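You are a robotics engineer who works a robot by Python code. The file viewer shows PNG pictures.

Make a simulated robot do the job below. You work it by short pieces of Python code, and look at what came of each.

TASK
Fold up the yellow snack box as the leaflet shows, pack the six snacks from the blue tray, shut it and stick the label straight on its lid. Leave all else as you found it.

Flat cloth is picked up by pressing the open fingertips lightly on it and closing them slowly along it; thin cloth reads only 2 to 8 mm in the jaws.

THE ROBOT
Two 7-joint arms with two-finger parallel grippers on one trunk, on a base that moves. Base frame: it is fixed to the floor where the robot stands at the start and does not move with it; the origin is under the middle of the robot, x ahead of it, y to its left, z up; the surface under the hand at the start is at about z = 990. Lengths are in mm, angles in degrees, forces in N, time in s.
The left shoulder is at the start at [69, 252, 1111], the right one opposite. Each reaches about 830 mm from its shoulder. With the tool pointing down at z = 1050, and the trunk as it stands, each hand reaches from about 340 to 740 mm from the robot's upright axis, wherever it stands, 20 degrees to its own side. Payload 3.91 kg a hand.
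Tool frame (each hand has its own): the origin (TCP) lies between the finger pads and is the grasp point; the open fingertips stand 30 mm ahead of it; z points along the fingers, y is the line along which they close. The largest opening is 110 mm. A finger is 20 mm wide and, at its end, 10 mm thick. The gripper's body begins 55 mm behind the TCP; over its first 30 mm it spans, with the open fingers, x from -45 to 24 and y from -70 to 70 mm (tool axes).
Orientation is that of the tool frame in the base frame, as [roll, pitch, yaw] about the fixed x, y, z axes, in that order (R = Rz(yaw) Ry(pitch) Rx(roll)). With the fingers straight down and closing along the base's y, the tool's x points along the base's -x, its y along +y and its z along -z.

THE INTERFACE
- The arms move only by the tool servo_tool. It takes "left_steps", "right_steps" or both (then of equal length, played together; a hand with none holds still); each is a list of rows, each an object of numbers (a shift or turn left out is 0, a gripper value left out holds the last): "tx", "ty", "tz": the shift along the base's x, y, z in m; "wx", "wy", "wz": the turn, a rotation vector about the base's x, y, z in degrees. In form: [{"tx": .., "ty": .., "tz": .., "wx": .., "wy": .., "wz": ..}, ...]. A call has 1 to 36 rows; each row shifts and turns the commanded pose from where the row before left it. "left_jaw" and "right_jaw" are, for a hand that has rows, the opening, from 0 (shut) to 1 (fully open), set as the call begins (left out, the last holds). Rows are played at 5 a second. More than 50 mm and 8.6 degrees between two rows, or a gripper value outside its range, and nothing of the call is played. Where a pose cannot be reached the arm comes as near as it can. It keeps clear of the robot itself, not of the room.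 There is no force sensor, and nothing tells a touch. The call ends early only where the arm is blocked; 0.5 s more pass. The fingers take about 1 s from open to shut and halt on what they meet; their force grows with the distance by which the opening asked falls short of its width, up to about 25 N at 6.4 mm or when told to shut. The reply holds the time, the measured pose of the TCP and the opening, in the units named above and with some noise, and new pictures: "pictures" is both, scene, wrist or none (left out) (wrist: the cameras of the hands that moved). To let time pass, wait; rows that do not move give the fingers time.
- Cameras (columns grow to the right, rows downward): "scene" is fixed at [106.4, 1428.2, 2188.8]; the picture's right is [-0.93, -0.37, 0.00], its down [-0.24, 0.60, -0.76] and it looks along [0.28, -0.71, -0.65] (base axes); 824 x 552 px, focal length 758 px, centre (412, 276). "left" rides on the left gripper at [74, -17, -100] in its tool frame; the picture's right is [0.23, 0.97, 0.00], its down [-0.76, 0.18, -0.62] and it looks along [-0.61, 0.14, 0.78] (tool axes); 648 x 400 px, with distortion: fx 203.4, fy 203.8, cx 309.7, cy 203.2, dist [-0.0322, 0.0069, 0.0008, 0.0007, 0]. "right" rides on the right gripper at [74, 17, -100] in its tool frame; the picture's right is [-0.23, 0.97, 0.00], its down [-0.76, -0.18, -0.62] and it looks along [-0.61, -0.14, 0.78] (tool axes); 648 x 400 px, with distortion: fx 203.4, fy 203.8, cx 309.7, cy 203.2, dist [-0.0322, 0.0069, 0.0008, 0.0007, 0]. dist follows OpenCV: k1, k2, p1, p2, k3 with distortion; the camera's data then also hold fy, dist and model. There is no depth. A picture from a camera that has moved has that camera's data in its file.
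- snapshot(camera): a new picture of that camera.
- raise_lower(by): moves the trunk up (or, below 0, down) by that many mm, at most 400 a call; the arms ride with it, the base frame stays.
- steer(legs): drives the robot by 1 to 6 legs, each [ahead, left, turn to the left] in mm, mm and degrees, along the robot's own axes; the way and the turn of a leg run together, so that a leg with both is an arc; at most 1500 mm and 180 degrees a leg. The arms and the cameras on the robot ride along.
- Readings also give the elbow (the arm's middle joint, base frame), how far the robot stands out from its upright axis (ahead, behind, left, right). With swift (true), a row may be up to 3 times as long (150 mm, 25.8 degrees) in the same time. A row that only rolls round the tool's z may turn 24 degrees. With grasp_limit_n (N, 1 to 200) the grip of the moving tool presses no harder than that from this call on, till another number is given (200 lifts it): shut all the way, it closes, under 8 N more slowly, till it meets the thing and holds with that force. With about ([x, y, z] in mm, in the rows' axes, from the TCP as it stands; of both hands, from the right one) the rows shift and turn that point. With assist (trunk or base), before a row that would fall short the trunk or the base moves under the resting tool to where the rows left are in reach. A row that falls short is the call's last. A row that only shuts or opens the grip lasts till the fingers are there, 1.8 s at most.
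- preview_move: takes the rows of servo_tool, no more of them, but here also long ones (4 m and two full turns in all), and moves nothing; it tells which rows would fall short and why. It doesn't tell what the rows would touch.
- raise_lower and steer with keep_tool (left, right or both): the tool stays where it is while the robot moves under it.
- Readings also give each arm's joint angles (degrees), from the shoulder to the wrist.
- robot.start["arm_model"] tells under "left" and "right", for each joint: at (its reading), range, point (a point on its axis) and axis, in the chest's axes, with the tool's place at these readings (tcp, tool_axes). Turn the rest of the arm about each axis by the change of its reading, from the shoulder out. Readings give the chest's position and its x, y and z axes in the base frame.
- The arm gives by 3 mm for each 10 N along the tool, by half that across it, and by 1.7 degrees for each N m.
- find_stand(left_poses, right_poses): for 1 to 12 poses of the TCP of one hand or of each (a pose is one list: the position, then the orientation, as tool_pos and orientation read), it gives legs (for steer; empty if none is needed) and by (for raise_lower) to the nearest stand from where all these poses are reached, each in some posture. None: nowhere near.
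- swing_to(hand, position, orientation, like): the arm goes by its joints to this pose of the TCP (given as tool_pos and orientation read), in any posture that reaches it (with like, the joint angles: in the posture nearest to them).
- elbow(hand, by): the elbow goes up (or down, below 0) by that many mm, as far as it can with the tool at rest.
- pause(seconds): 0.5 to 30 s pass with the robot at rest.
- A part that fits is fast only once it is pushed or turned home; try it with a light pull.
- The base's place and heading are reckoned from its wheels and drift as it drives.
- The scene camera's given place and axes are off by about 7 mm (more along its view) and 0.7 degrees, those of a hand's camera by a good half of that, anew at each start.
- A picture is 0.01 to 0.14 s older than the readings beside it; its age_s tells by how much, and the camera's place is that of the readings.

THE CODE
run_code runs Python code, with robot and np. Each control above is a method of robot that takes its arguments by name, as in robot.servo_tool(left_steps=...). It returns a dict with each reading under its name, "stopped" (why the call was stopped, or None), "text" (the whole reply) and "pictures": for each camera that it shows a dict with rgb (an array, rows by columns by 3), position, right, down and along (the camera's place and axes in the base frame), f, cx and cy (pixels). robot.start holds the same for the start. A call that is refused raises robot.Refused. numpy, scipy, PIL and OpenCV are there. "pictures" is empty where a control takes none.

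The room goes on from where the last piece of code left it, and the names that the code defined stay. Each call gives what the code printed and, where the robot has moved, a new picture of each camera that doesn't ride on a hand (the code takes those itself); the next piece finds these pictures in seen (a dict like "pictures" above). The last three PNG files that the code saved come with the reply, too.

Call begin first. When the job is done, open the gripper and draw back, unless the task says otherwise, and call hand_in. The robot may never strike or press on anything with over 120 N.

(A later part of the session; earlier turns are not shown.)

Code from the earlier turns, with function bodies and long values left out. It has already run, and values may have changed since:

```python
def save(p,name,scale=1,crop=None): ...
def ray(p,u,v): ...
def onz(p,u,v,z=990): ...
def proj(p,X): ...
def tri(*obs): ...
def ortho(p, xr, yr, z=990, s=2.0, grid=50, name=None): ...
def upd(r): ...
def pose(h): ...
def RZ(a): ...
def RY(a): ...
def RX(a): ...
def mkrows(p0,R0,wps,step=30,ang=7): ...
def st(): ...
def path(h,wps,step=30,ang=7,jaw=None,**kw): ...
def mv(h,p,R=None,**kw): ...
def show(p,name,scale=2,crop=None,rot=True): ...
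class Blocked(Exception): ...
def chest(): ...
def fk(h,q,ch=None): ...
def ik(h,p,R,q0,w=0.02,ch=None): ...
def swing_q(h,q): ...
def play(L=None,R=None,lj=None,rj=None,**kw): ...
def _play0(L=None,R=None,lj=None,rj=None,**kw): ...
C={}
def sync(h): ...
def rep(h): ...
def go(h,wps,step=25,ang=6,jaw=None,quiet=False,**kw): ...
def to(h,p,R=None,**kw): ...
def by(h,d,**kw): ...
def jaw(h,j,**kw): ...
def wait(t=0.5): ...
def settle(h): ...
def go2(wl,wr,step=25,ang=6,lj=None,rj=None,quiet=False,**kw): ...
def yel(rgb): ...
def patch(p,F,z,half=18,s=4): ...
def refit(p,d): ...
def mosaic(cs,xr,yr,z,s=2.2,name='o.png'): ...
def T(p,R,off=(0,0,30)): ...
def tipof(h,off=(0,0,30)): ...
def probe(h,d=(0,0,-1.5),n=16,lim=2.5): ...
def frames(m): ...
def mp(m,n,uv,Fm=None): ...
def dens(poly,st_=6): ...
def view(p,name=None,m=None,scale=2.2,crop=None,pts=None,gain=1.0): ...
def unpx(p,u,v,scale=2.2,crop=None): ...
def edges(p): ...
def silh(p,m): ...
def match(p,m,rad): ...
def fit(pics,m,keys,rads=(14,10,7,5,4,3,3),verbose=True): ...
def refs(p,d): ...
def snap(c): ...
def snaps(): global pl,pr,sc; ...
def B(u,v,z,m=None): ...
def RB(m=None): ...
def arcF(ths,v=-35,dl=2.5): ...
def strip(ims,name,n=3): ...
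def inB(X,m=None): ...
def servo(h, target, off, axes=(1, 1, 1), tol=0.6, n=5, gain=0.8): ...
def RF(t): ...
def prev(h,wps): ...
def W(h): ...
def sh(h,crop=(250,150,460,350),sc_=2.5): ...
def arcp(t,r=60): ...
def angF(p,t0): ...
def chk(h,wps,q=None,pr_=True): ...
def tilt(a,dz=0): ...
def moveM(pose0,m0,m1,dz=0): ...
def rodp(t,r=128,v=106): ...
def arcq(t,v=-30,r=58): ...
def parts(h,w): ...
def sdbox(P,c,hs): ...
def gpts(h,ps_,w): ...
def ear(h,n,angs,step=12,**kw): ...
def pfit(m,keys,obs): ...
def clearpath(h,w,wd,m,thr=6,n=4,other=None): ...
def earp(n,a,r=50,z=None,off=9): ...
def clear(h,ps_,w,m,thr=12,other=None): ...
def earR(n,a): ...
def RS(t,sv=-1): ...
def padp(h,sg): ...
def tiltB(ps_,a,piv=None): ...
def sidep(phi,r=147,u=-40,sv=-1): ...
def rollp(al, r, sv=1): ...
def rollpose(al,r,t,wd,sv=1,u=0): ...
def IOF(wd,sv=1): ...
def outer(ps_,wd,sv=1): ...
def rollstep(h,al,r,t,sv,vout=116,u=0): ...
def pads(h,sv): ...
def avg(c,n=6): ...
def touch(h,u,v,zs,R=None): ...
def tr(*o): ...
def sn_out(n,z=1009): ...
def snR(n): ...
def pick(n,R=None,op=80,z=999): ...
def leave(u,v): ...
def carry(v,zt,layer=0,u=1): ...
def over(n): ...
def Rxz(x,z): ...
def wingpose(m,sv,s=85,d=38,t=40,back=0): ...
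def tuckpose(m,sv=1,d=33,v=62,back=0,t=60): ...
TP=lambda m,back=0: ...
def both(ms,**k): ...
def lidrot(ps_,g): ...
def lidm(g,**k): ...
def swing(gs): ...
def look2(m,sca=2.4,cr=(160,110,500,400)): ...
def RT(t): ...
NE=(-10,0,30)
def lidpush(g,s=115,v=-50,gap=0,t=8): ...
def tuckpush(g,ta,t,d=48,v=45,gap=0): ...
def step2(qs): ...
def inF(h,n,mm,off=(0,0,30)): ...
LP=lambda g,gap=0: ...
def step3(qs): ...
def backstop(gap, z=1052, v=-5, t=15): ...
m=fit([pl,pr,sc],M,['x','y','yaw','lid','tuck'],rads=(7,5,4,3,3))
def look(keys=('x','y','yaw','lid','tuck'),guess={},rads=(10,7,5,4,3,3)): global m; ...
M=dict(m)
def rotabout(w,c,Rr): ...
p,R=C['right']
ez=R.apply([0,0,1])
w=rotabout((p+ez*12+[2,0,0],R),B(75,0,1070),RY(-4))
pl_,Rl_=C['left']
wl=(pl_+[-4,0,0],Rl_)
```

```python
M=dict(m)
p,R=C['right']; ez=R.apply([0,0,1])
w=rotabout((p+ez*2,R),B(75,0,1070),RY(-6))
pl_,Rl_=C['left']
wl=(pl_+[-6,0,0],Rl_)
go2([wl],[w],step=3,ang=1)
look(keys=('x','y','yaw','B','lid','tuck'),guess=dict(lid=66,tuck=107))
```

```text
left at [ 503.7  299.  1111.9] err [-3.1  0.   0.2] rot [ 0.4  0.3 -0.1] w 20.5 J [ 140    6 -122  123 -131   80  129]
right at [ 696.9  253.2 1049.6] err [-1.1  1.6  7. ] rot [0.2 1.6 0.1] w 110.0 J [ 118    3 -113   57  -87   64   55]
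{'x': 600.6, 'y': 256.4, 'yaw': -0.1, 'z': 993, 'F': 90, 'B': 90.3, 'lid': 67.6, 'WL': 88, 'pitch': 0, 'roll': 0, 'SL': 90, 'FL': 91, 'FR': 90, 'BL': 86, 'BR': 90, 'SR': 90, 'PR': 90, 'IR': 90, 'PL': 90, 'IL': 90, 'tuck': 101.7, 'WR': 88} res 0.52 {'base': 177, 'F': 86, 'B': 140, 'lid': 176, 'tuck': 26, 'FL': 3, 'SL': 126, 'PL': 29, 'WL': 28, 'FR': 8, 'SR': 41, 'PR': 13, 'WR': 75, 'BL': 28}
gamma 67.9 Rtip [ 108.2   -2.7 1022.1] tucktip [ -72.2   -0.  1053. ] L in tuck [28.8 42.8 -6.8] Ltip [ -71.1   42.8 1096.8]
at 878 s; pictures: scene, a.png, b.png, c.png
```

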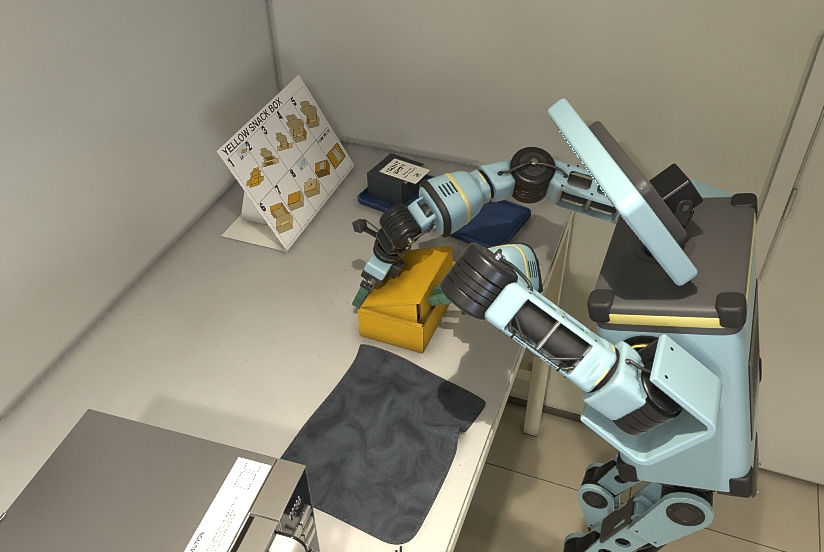

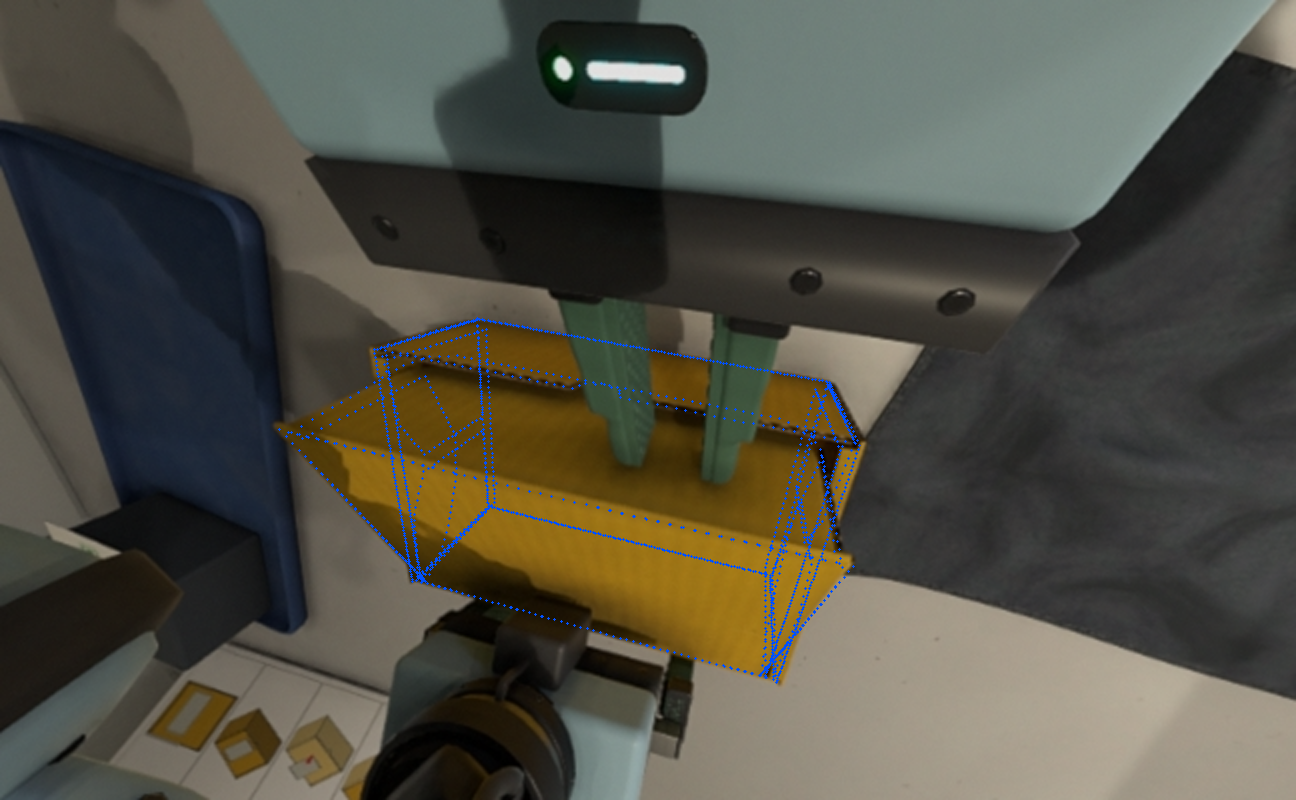

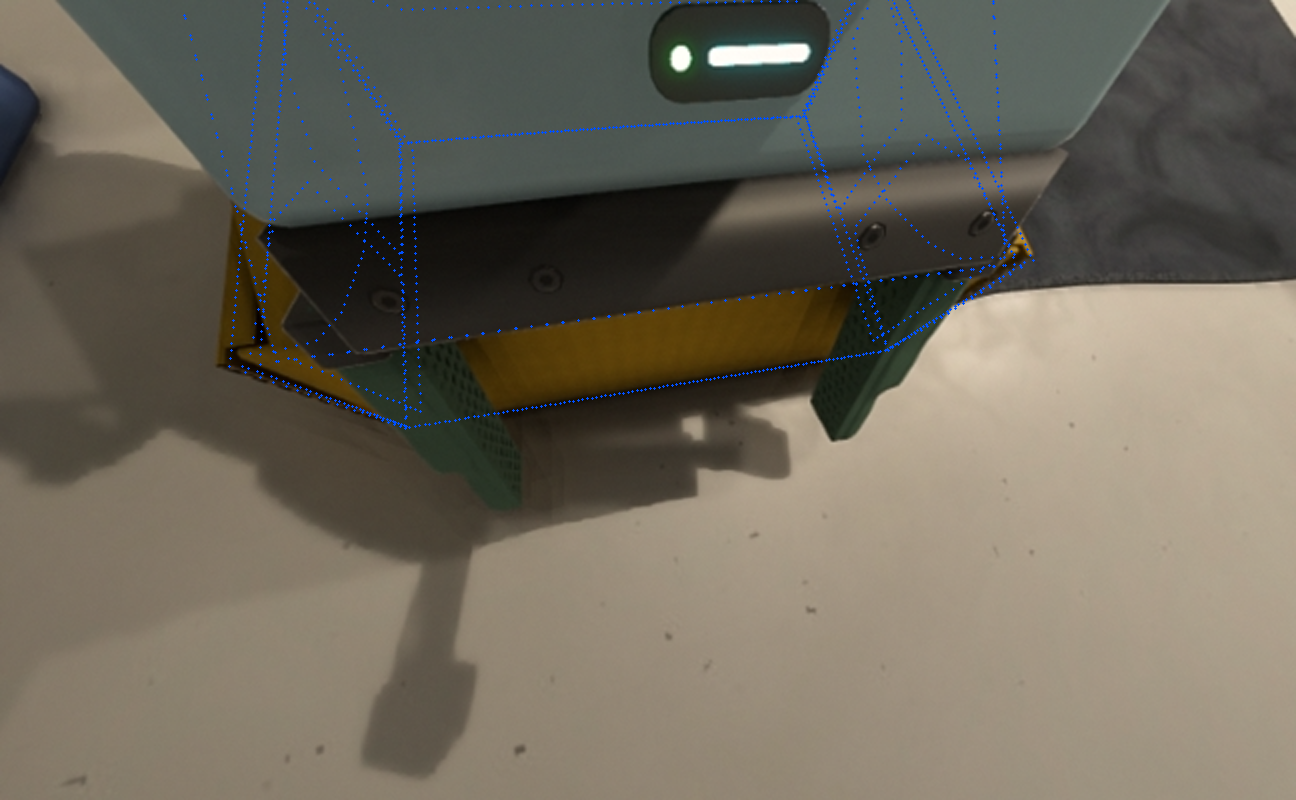

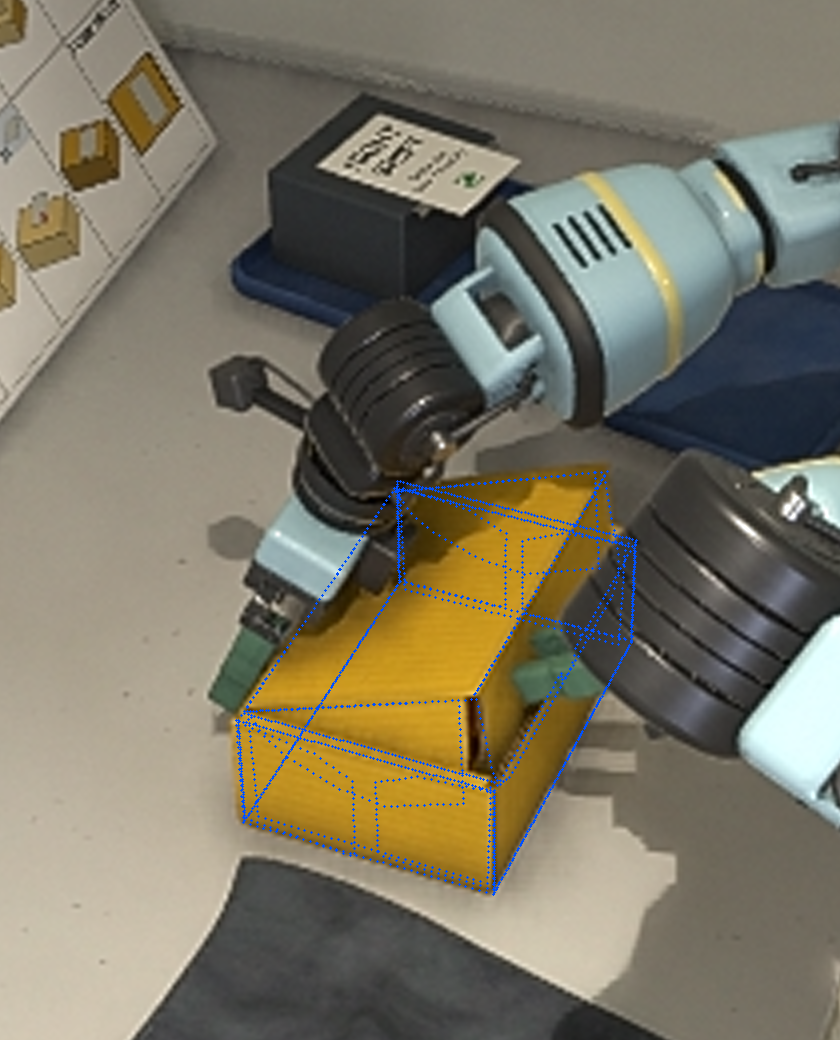

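```python
M=dict(m)
pl_,Rl_=C['left']
wps=[(pl_+[-20,0,3],Rl_),(pl_+[-20,0,52],Rl_),lidpush(68,128,30,10,t=55)]
chk('left',wps)
for w in wps: print(clear('left',w,40,M,other=None))
go('left',wps,step=8,jaw=0.4)
look(keys=('x','y','yaw','B','lid','tuck'))
print(inF('left','lid',m,NE))
```

```text
[ 140    6 -120  126 -130   83  131] err 0.0 elbow [ 359.  541. 1396.] wrist [ 322.  297. 1210.]
[ 146    9 -116  126 -123   81  125] err 0.0 elbow [ 340.  558. 1422.] wrist [ 322.  297. 1259.]
[ 142    9 -117  114 -121   72  114] err 0.0 elbow [ 353.  560. 1403.] wrist [ 386.  287. 1262.]
[]
[]
['f+tip/lid 11', 'f-tip/lid 11']
left at [ 541.4  285.4 1152. ] err [-0.6 -1.1 -1.2] rot [ 0.1 -0.  -0.1] w 44.5 J [ 143    9 -117  114 -121   72  114]
{'x': 600.4, 'y': 258.0, 'yaw': -0.1, 'z': 993, 'F': 90, 'B': 92.2, 'lid': 76.4, 'WL': 88, 'pitch': 0, 'roll': 0, 'SL': 90, 'FL': 91, 'FR': 90, 'BL': 86, 'BR': 90, 'SR': 90, 'PR': 90, 'IR': 90, 'PL': 90, 'IL': 90, 'tuck': 184.0, 'WR': 88} res 0.71 {'B': 97, 'lid': 70, 'tuck': 11, 'SL': 118, 'PL': 49, 'WL': 2, 'SR': 35, 'PR': 28, 'WR': 23, 'base': 154, 'F': 59, 'FL': 2, 'BL': 22}
gamma 78.6 Rtip [ 109.6   -5.5 1014.5] tucktip [   1.9    0.  1088.8] L in tuck [30.1 27.2 41. ] Ltip [ -34.4   27.2 1134.8]
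[121.3  27.3 -33.8]
at 882 s; pictures: scene, a.png, b.png, c.png
```

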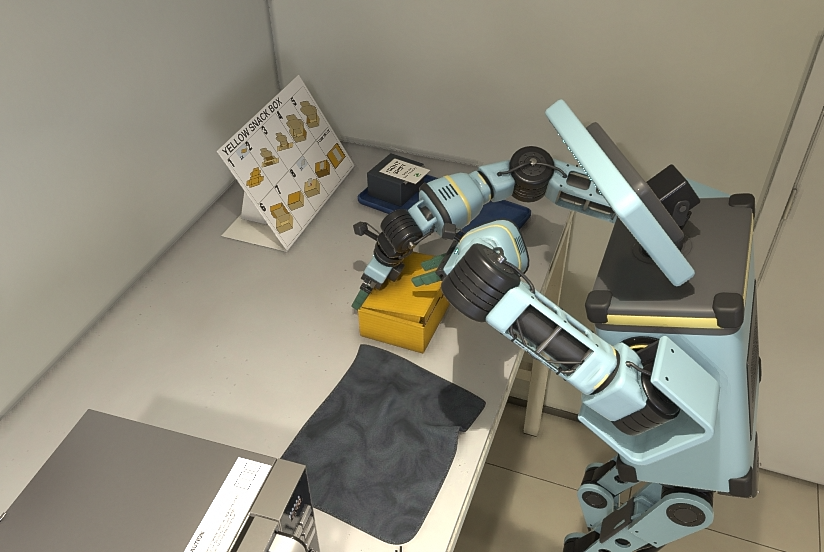

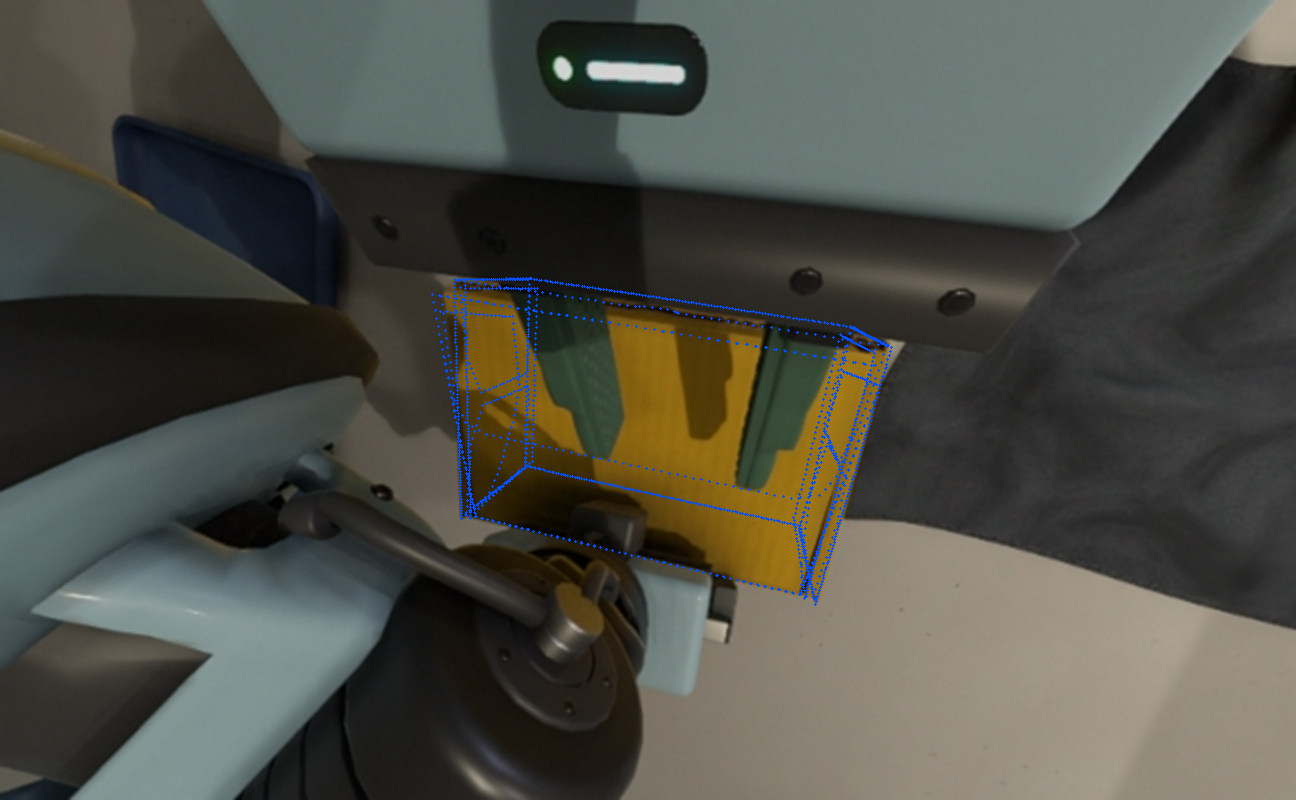

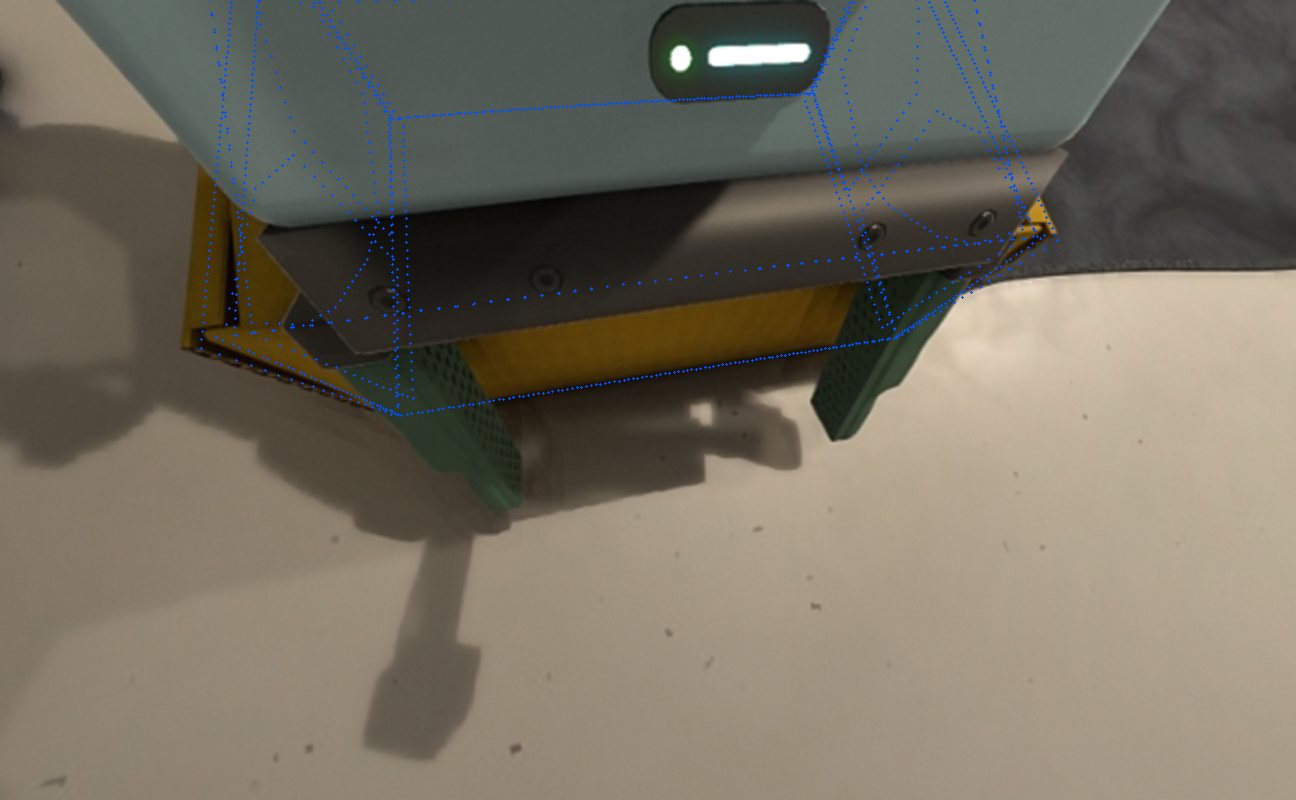

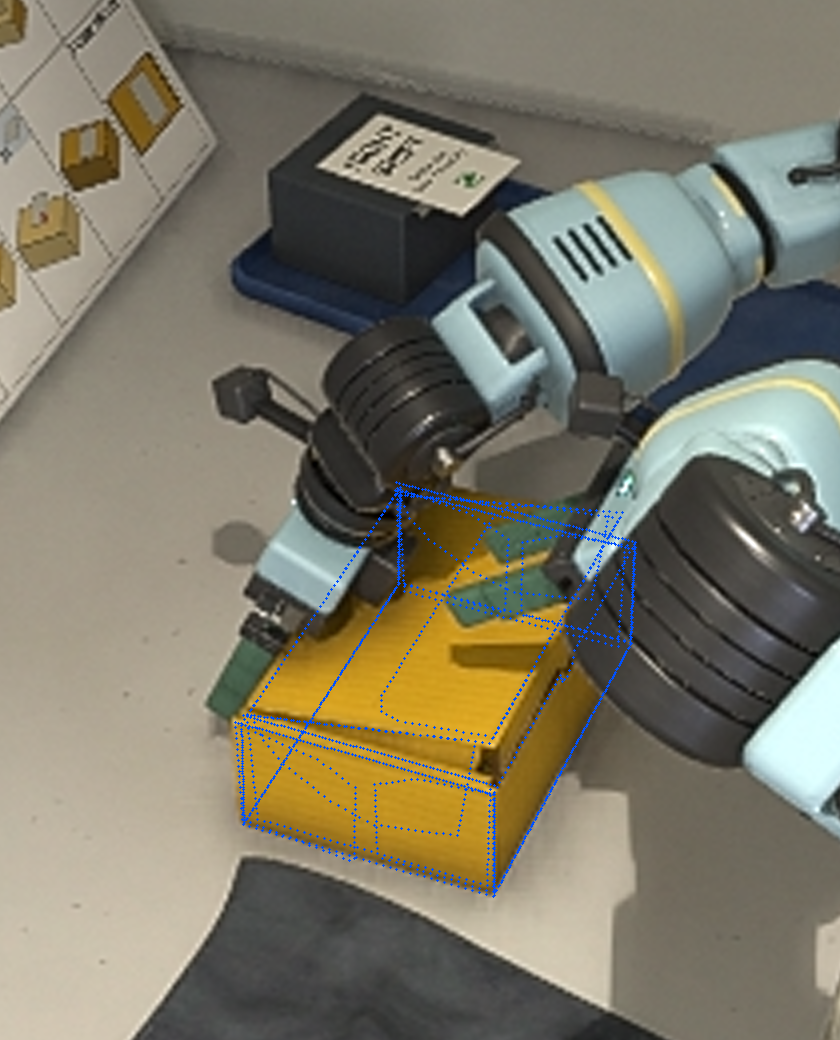

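```python
m['tuck']=92; M=dict(m)
go('left',[lidpush(80,130,25,0,t=55)],step=6)
p,R=C['right']; ez=R.apply([0,0,1])
wps=[(p+[14,0,12],R),(p+[18,0,50],RT(18)),(p+[0,-60,100],RT(15)),(np.array([640,40,1180.]),RT(20))]
chk('right',wps)
for w in wps: print(clear('right',w,110,M))
go('right',wps,step=15)
look(keys=('x','y','yaw','B','lid'))
print(inF('left','lid',m,NE))
```

```text
left at [ 526.1  282.6 1118.3] err [ 0.3 -0.6 -0.3] rot [ 0.1 -0.  -0.2] w 44.5 J [ 140    7 -119  117 -124   74  121]
[ 118    1 -114   53  -86   63   53] err 0.0 elbow [ 403.   49. 1274.] wrist [ 632.  251. 1227.]
[ 118   -4 -109   37  -79   74   40] err 0.0 elbow [ 399.   82. 1274.] wrist [ 657.  252. 1273.]
[ 125    7 -108   49  -76   79   41] err 0.0 elbow [ 394.   18. 1312.] wrist [ 649.  192. 1326.]
[ 135   36 -110   83  -81   76   44] err 0.0 elbow [ 329. -145. 1343.] wrist [ 575.   40. 1359.]
['bump/lid 11']
[]
[]
[]
right at [ 639.8   40.4 1179.4] err [-0.2  0.4 -0.6] rot [-0.1 -0.   0.3] w 110.0 J [ 136   37 -110   83  -81   76   44]
{'x': 600.2, 'y': 257.1, 'yaw': 0.1, 'z': 993, 'F': 90, 'B': 90.8, 'lid': 80.9, 'WL': 88, 'pitch': 0, 'roll': 0, 'SL': 90, 'FL': 91, 'FR': 90, 'BL': 86, 'BR': 90, 'SR': 90, 'PR': 90, 'IR': 90, 'PL': 90, 'IL': 90, 'tuck': 92, 'WR': 88} res 0.55 {'F': 58, 'B': 255, 'lid': 210, 'FL': 2, 'SL': 186, 'PL': 72, 'SR': 84, 'PR': 55, 'WR': 48, 'base': 180, 'BL': 42, 'WL': 12, 'BR': 14, 'tuck': 2}
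gamma 81.7 Rtip [  49.3 -216.8 1151.2] tucktip [ -76.9    0.  1018.7] L in tuck [-13.   25.8  18.7] Ltip [ -49.1   25.8 1101.1]
[130.8  25.9  -4.7]
at 889 s; pictures: scene, a.png, b.png, c.png
```

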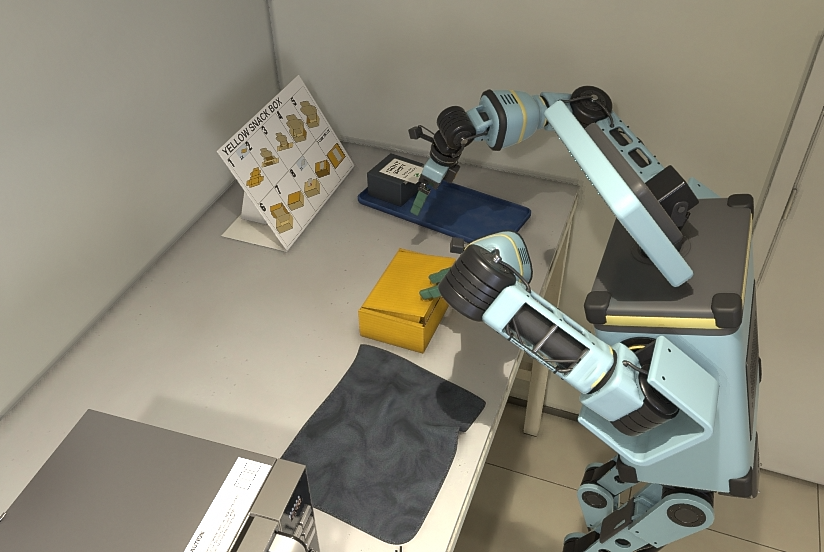

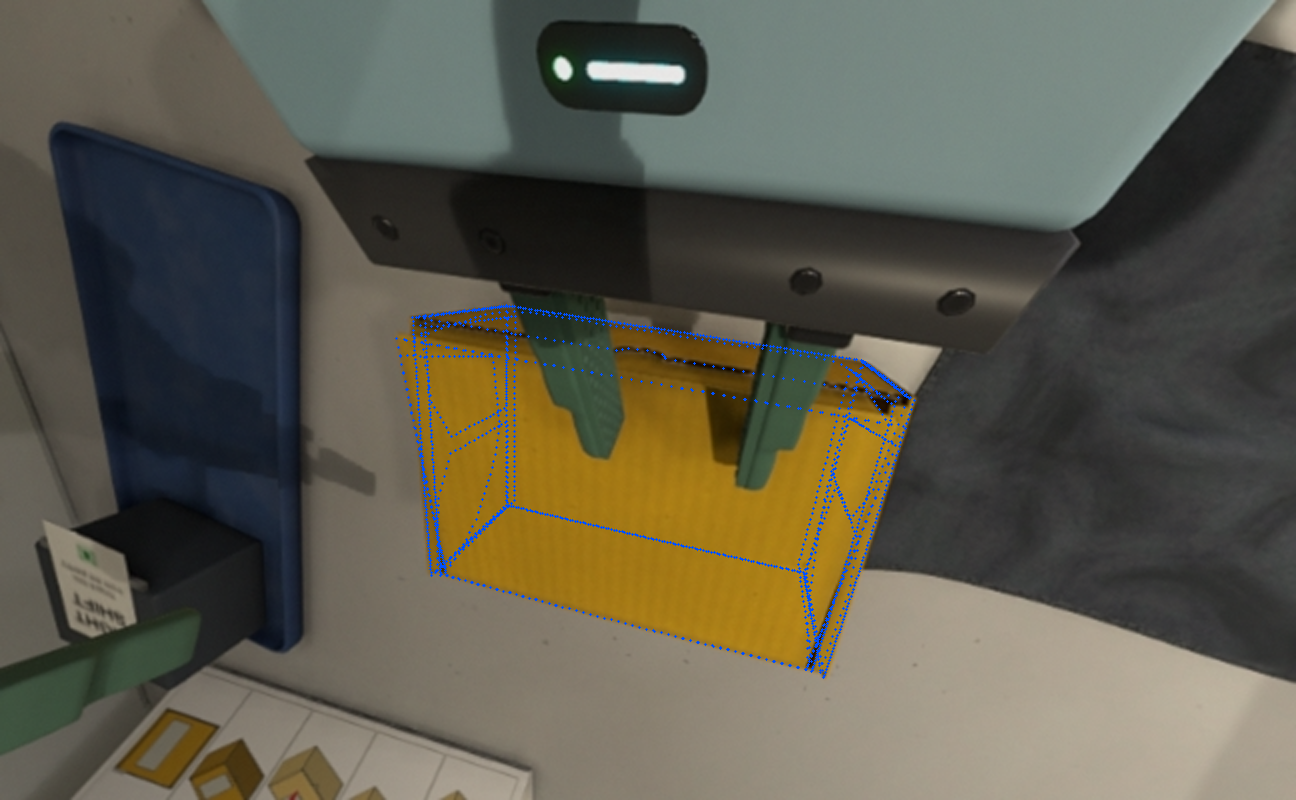

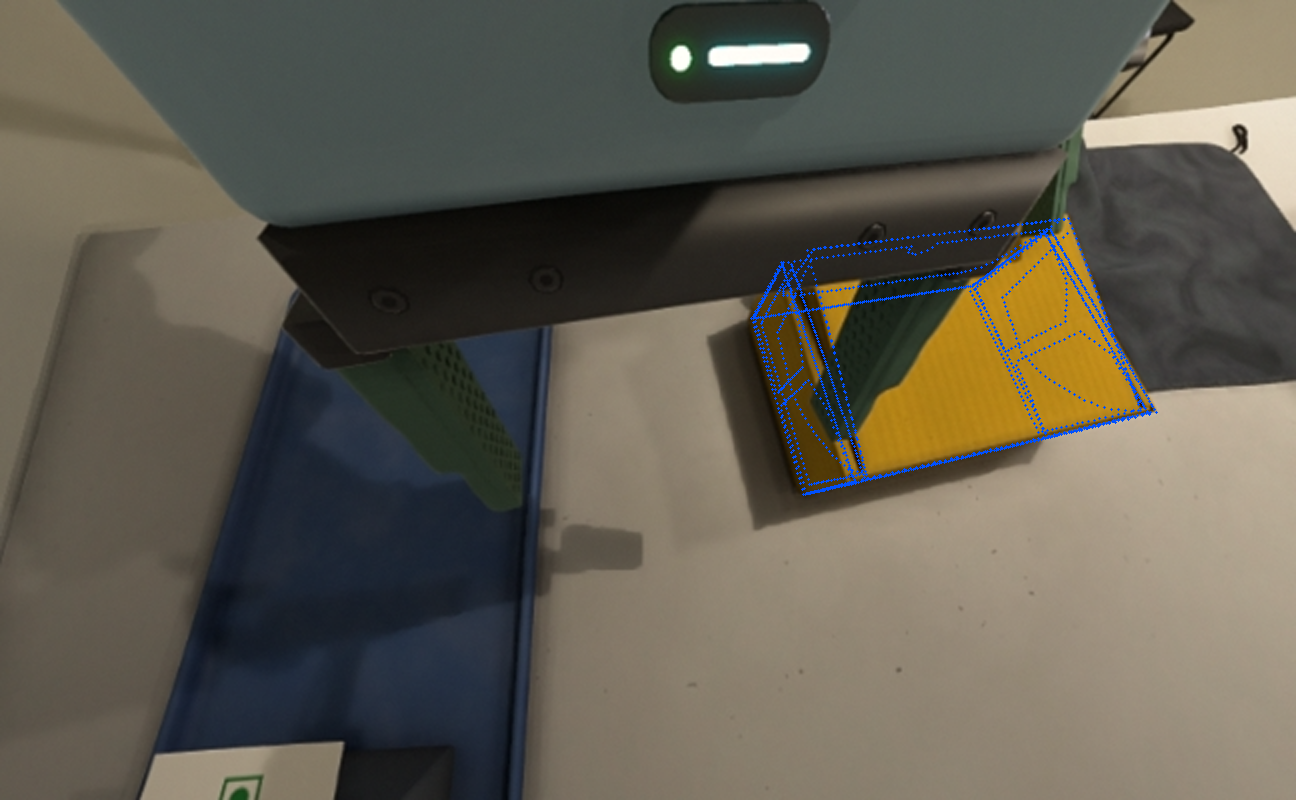

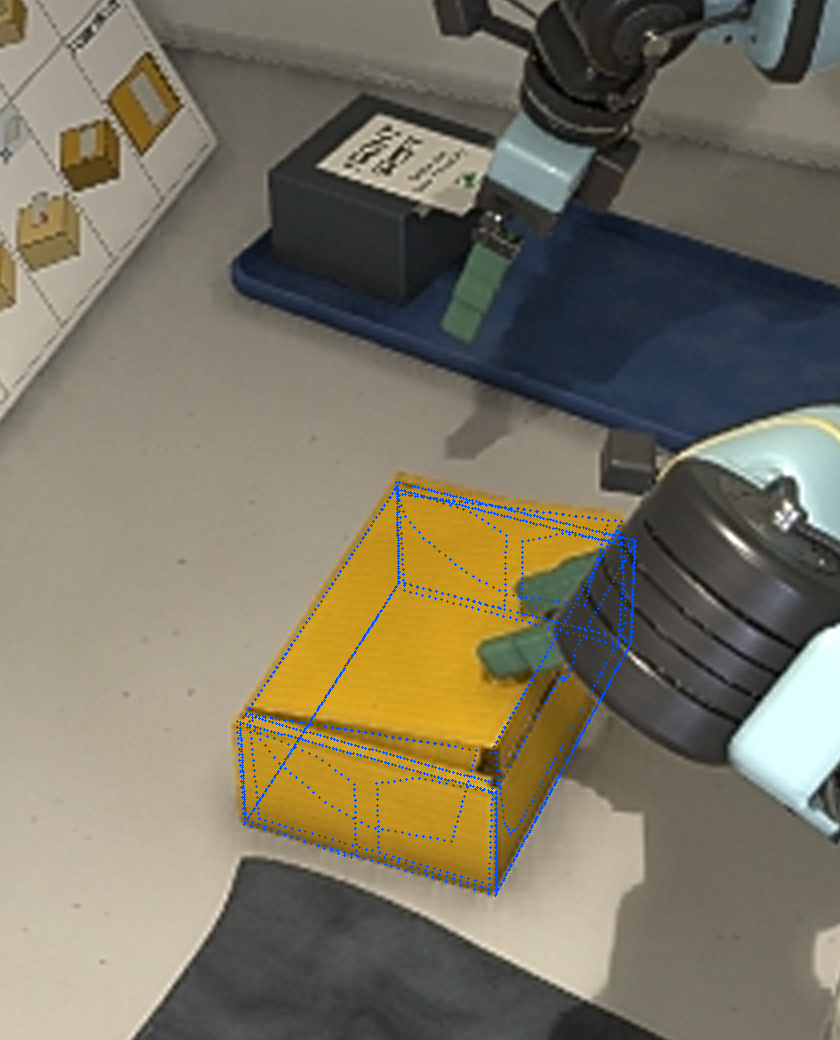

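```python
M=dict(m)
go('left',[lidpush(86,130,20,0,t=55)],step=4)
go('left',[lidpush(90,130,20,0,t=55)],step=3)
look(keys=('x','y','yaw','B','lid'),guess=dict(lid=88))
print(inF('left','lid',m,NE), tipof('left',NE))
```

```text
left at [ 525.3  275.4 1106.6] err [-0.3 -1.5  1.5] rot [0.1 0.  0.1] w 44.5 J [ 139    5 -119  116 -125   76  122]
left at [ 525.3  276.1 1097.2] err [ 0.1 -0.8  1.2] rot [0.1 0.  0.1] w 44.5 J [ 139    4 -120  116 -126   75  124]
{'x': 600.0, 'y': 256.7, 'yaw': 0.3, 'z': 993, 'F': 90, 'B': 90.3, 'lid': 88.0, 'WL': 88, 'pitch': 0, 'roll': 0, 'SL': 90, 'FL': 91, 'FR': 90, 'BL': 86, 'BR': 90, 'SR': 90, 'PR': 90, 'IR': 90, 'PL': 90, 'IL': 90, 'tuck': 92, 'WR': 88} res 0.63 {'base': 207, 'F': 65, 'B': 355, 'lid': 207, 'FL': 3, 'SL': 211, 'PL': 82, 'FR': 2, 'SR': 155, 'PR': 97, 'BL': 58, 'BR': 26}
gamma 88.3 Rtip [  48.7 -216.6 1151.1] tucktip [ -69.5   -0.  1001.8] L in tuck [-6.1 19.8 19.8] Ltip [ -50.    19.8 1080. ]
[130.4  19.8   1.6] [ 544.1  276.2 1071.8]
at 891 s; pictures: scene, a.png, b.png, c.png
```

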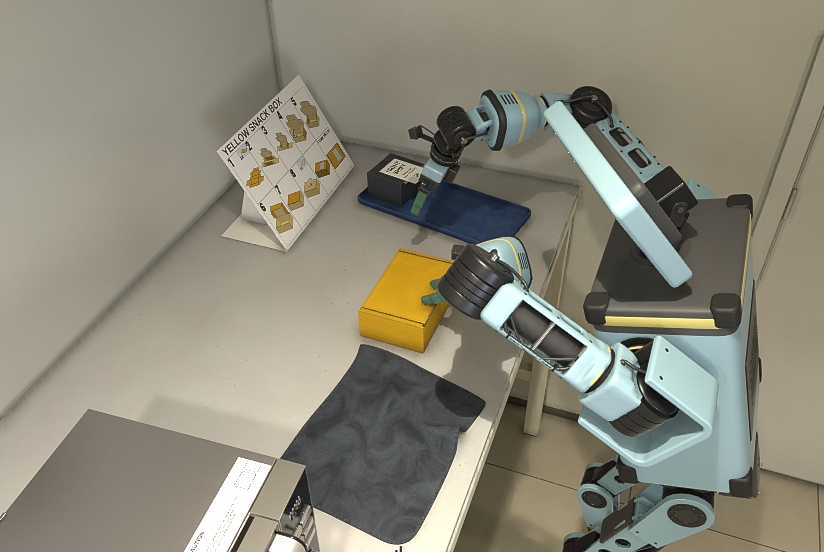

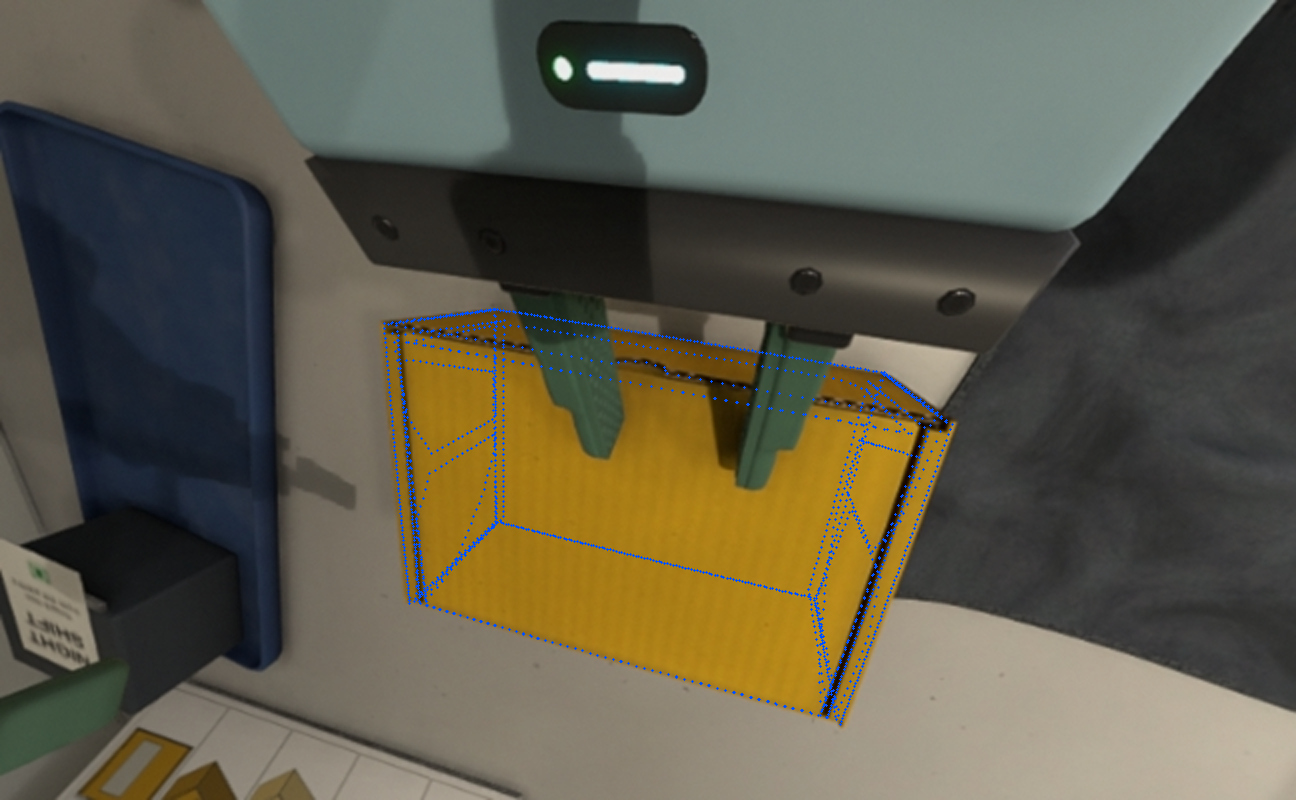

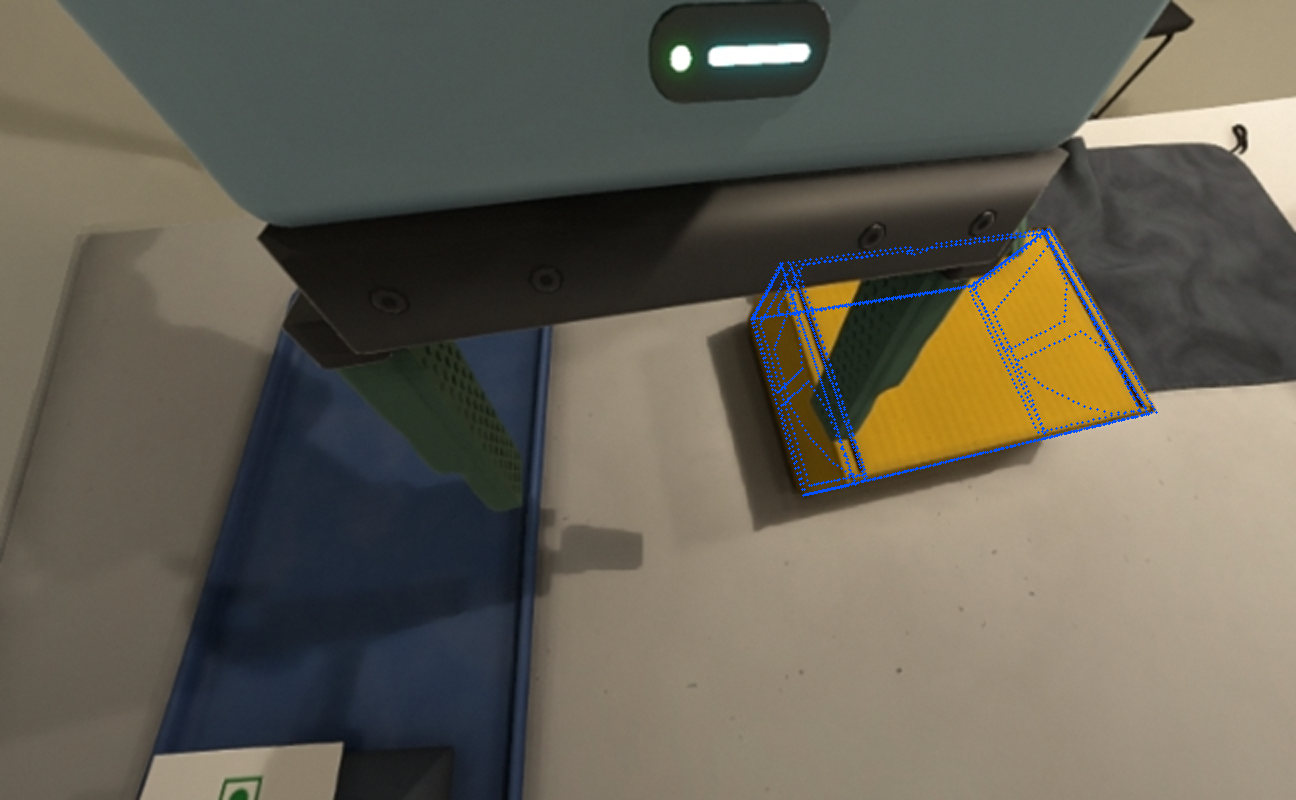

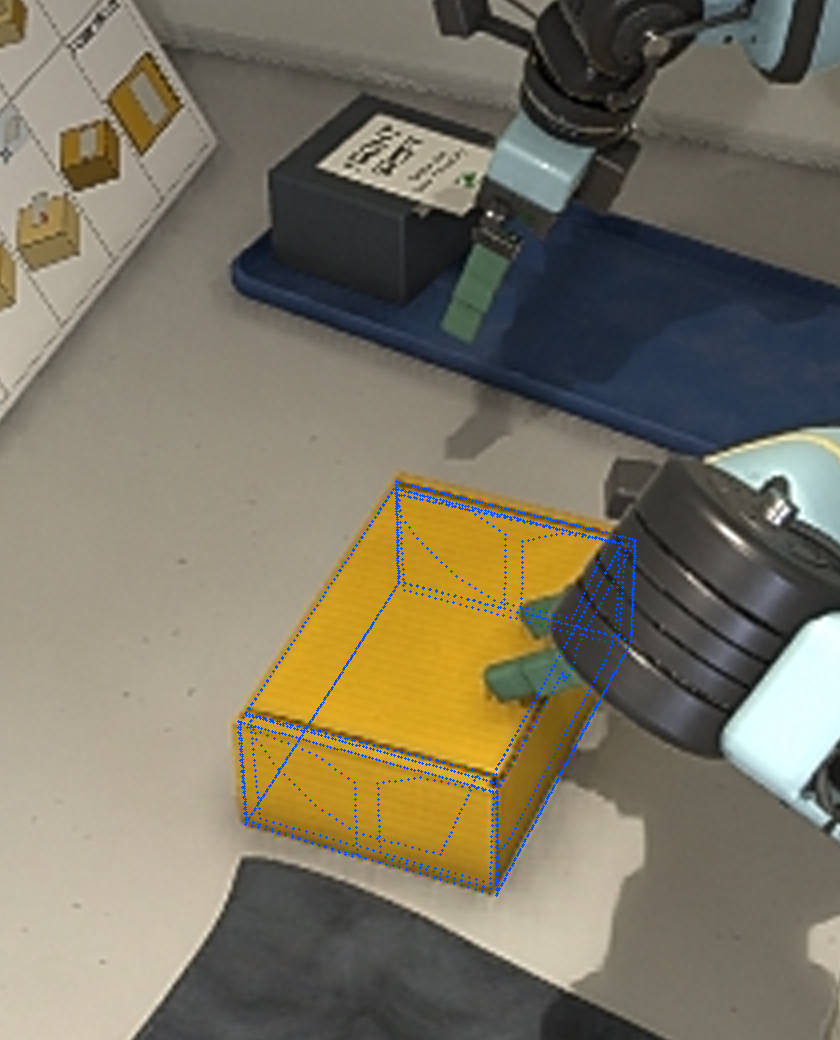

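```python
for dz in (3,3,3):
    p,R=C['left']; go('left',[(p-[0,0,dz],R)],step=3); print(tipof('left',NE).round(1))
    if pose('left')[0][2]-C['left'][0][2]>3.5: break
look(keys=('x','y','yaw','B','lid'),guess=dict(lid=90))
```

```text
left at [ 523.8  275.6 1093.4] err [-1.4 -1.3  0.4] rot [0.1 0.  0.2] w 44.5 J [ 139    4 -120  116 -126   75  124]
[ 542.6  275.8 1068. ]
left at [ 525.8  277.5 1090.8] err [0.6 0.6 0.8] rot [ 0.1 -0.1  0.1] w 44.5 J [ 138    4 -121  116 -127   75  124]
[ 544.7  277.6 1065.4]
left at [ 525.3  277.2 1090.4] err [0.1 0.3 3.4] rot [-0.1 -0.7  0.1] w 44.5 J [ 138    4 -121  116 -128   76  125]
[ 544.4  277.2 1065.2]
{'x': 600.1, 'y': 255.9, 'yaw': 0.3, 'z': 993, 'F': 90, 'B': 90.5, 'lid': 90.0, 'WL': 88, 'pitch': 0, 'roll': 0, 'SL': 90, 'FL': 91, 'FR': 90, 'BL': 86, 'BR': 90, 'SR': 90, 'PR': 90, 'IR': 90, 'PL': 90, 'IL': 90, 'tuck': 92, 'WR': 88} res 0.67 {'base': 226, 'F': 65, 'B': 334, 'lid': 202, 'FL': 2, 'SL': 210, 'PL': 83, 'FR': 2, 'SR': 176, 'PR': 96, 'BL': 51, 'BR': 22}
gamma 90.5 Rtip [  47.9 -215.6 1149.6] tucktip [-67.   -0.  996.4] L in tuck [-4.3 21.6 20.4] Ltip [ -49.9   21.6 1073.5]
at 893 s; pictures: scene, a.png, b.png, c.png
```

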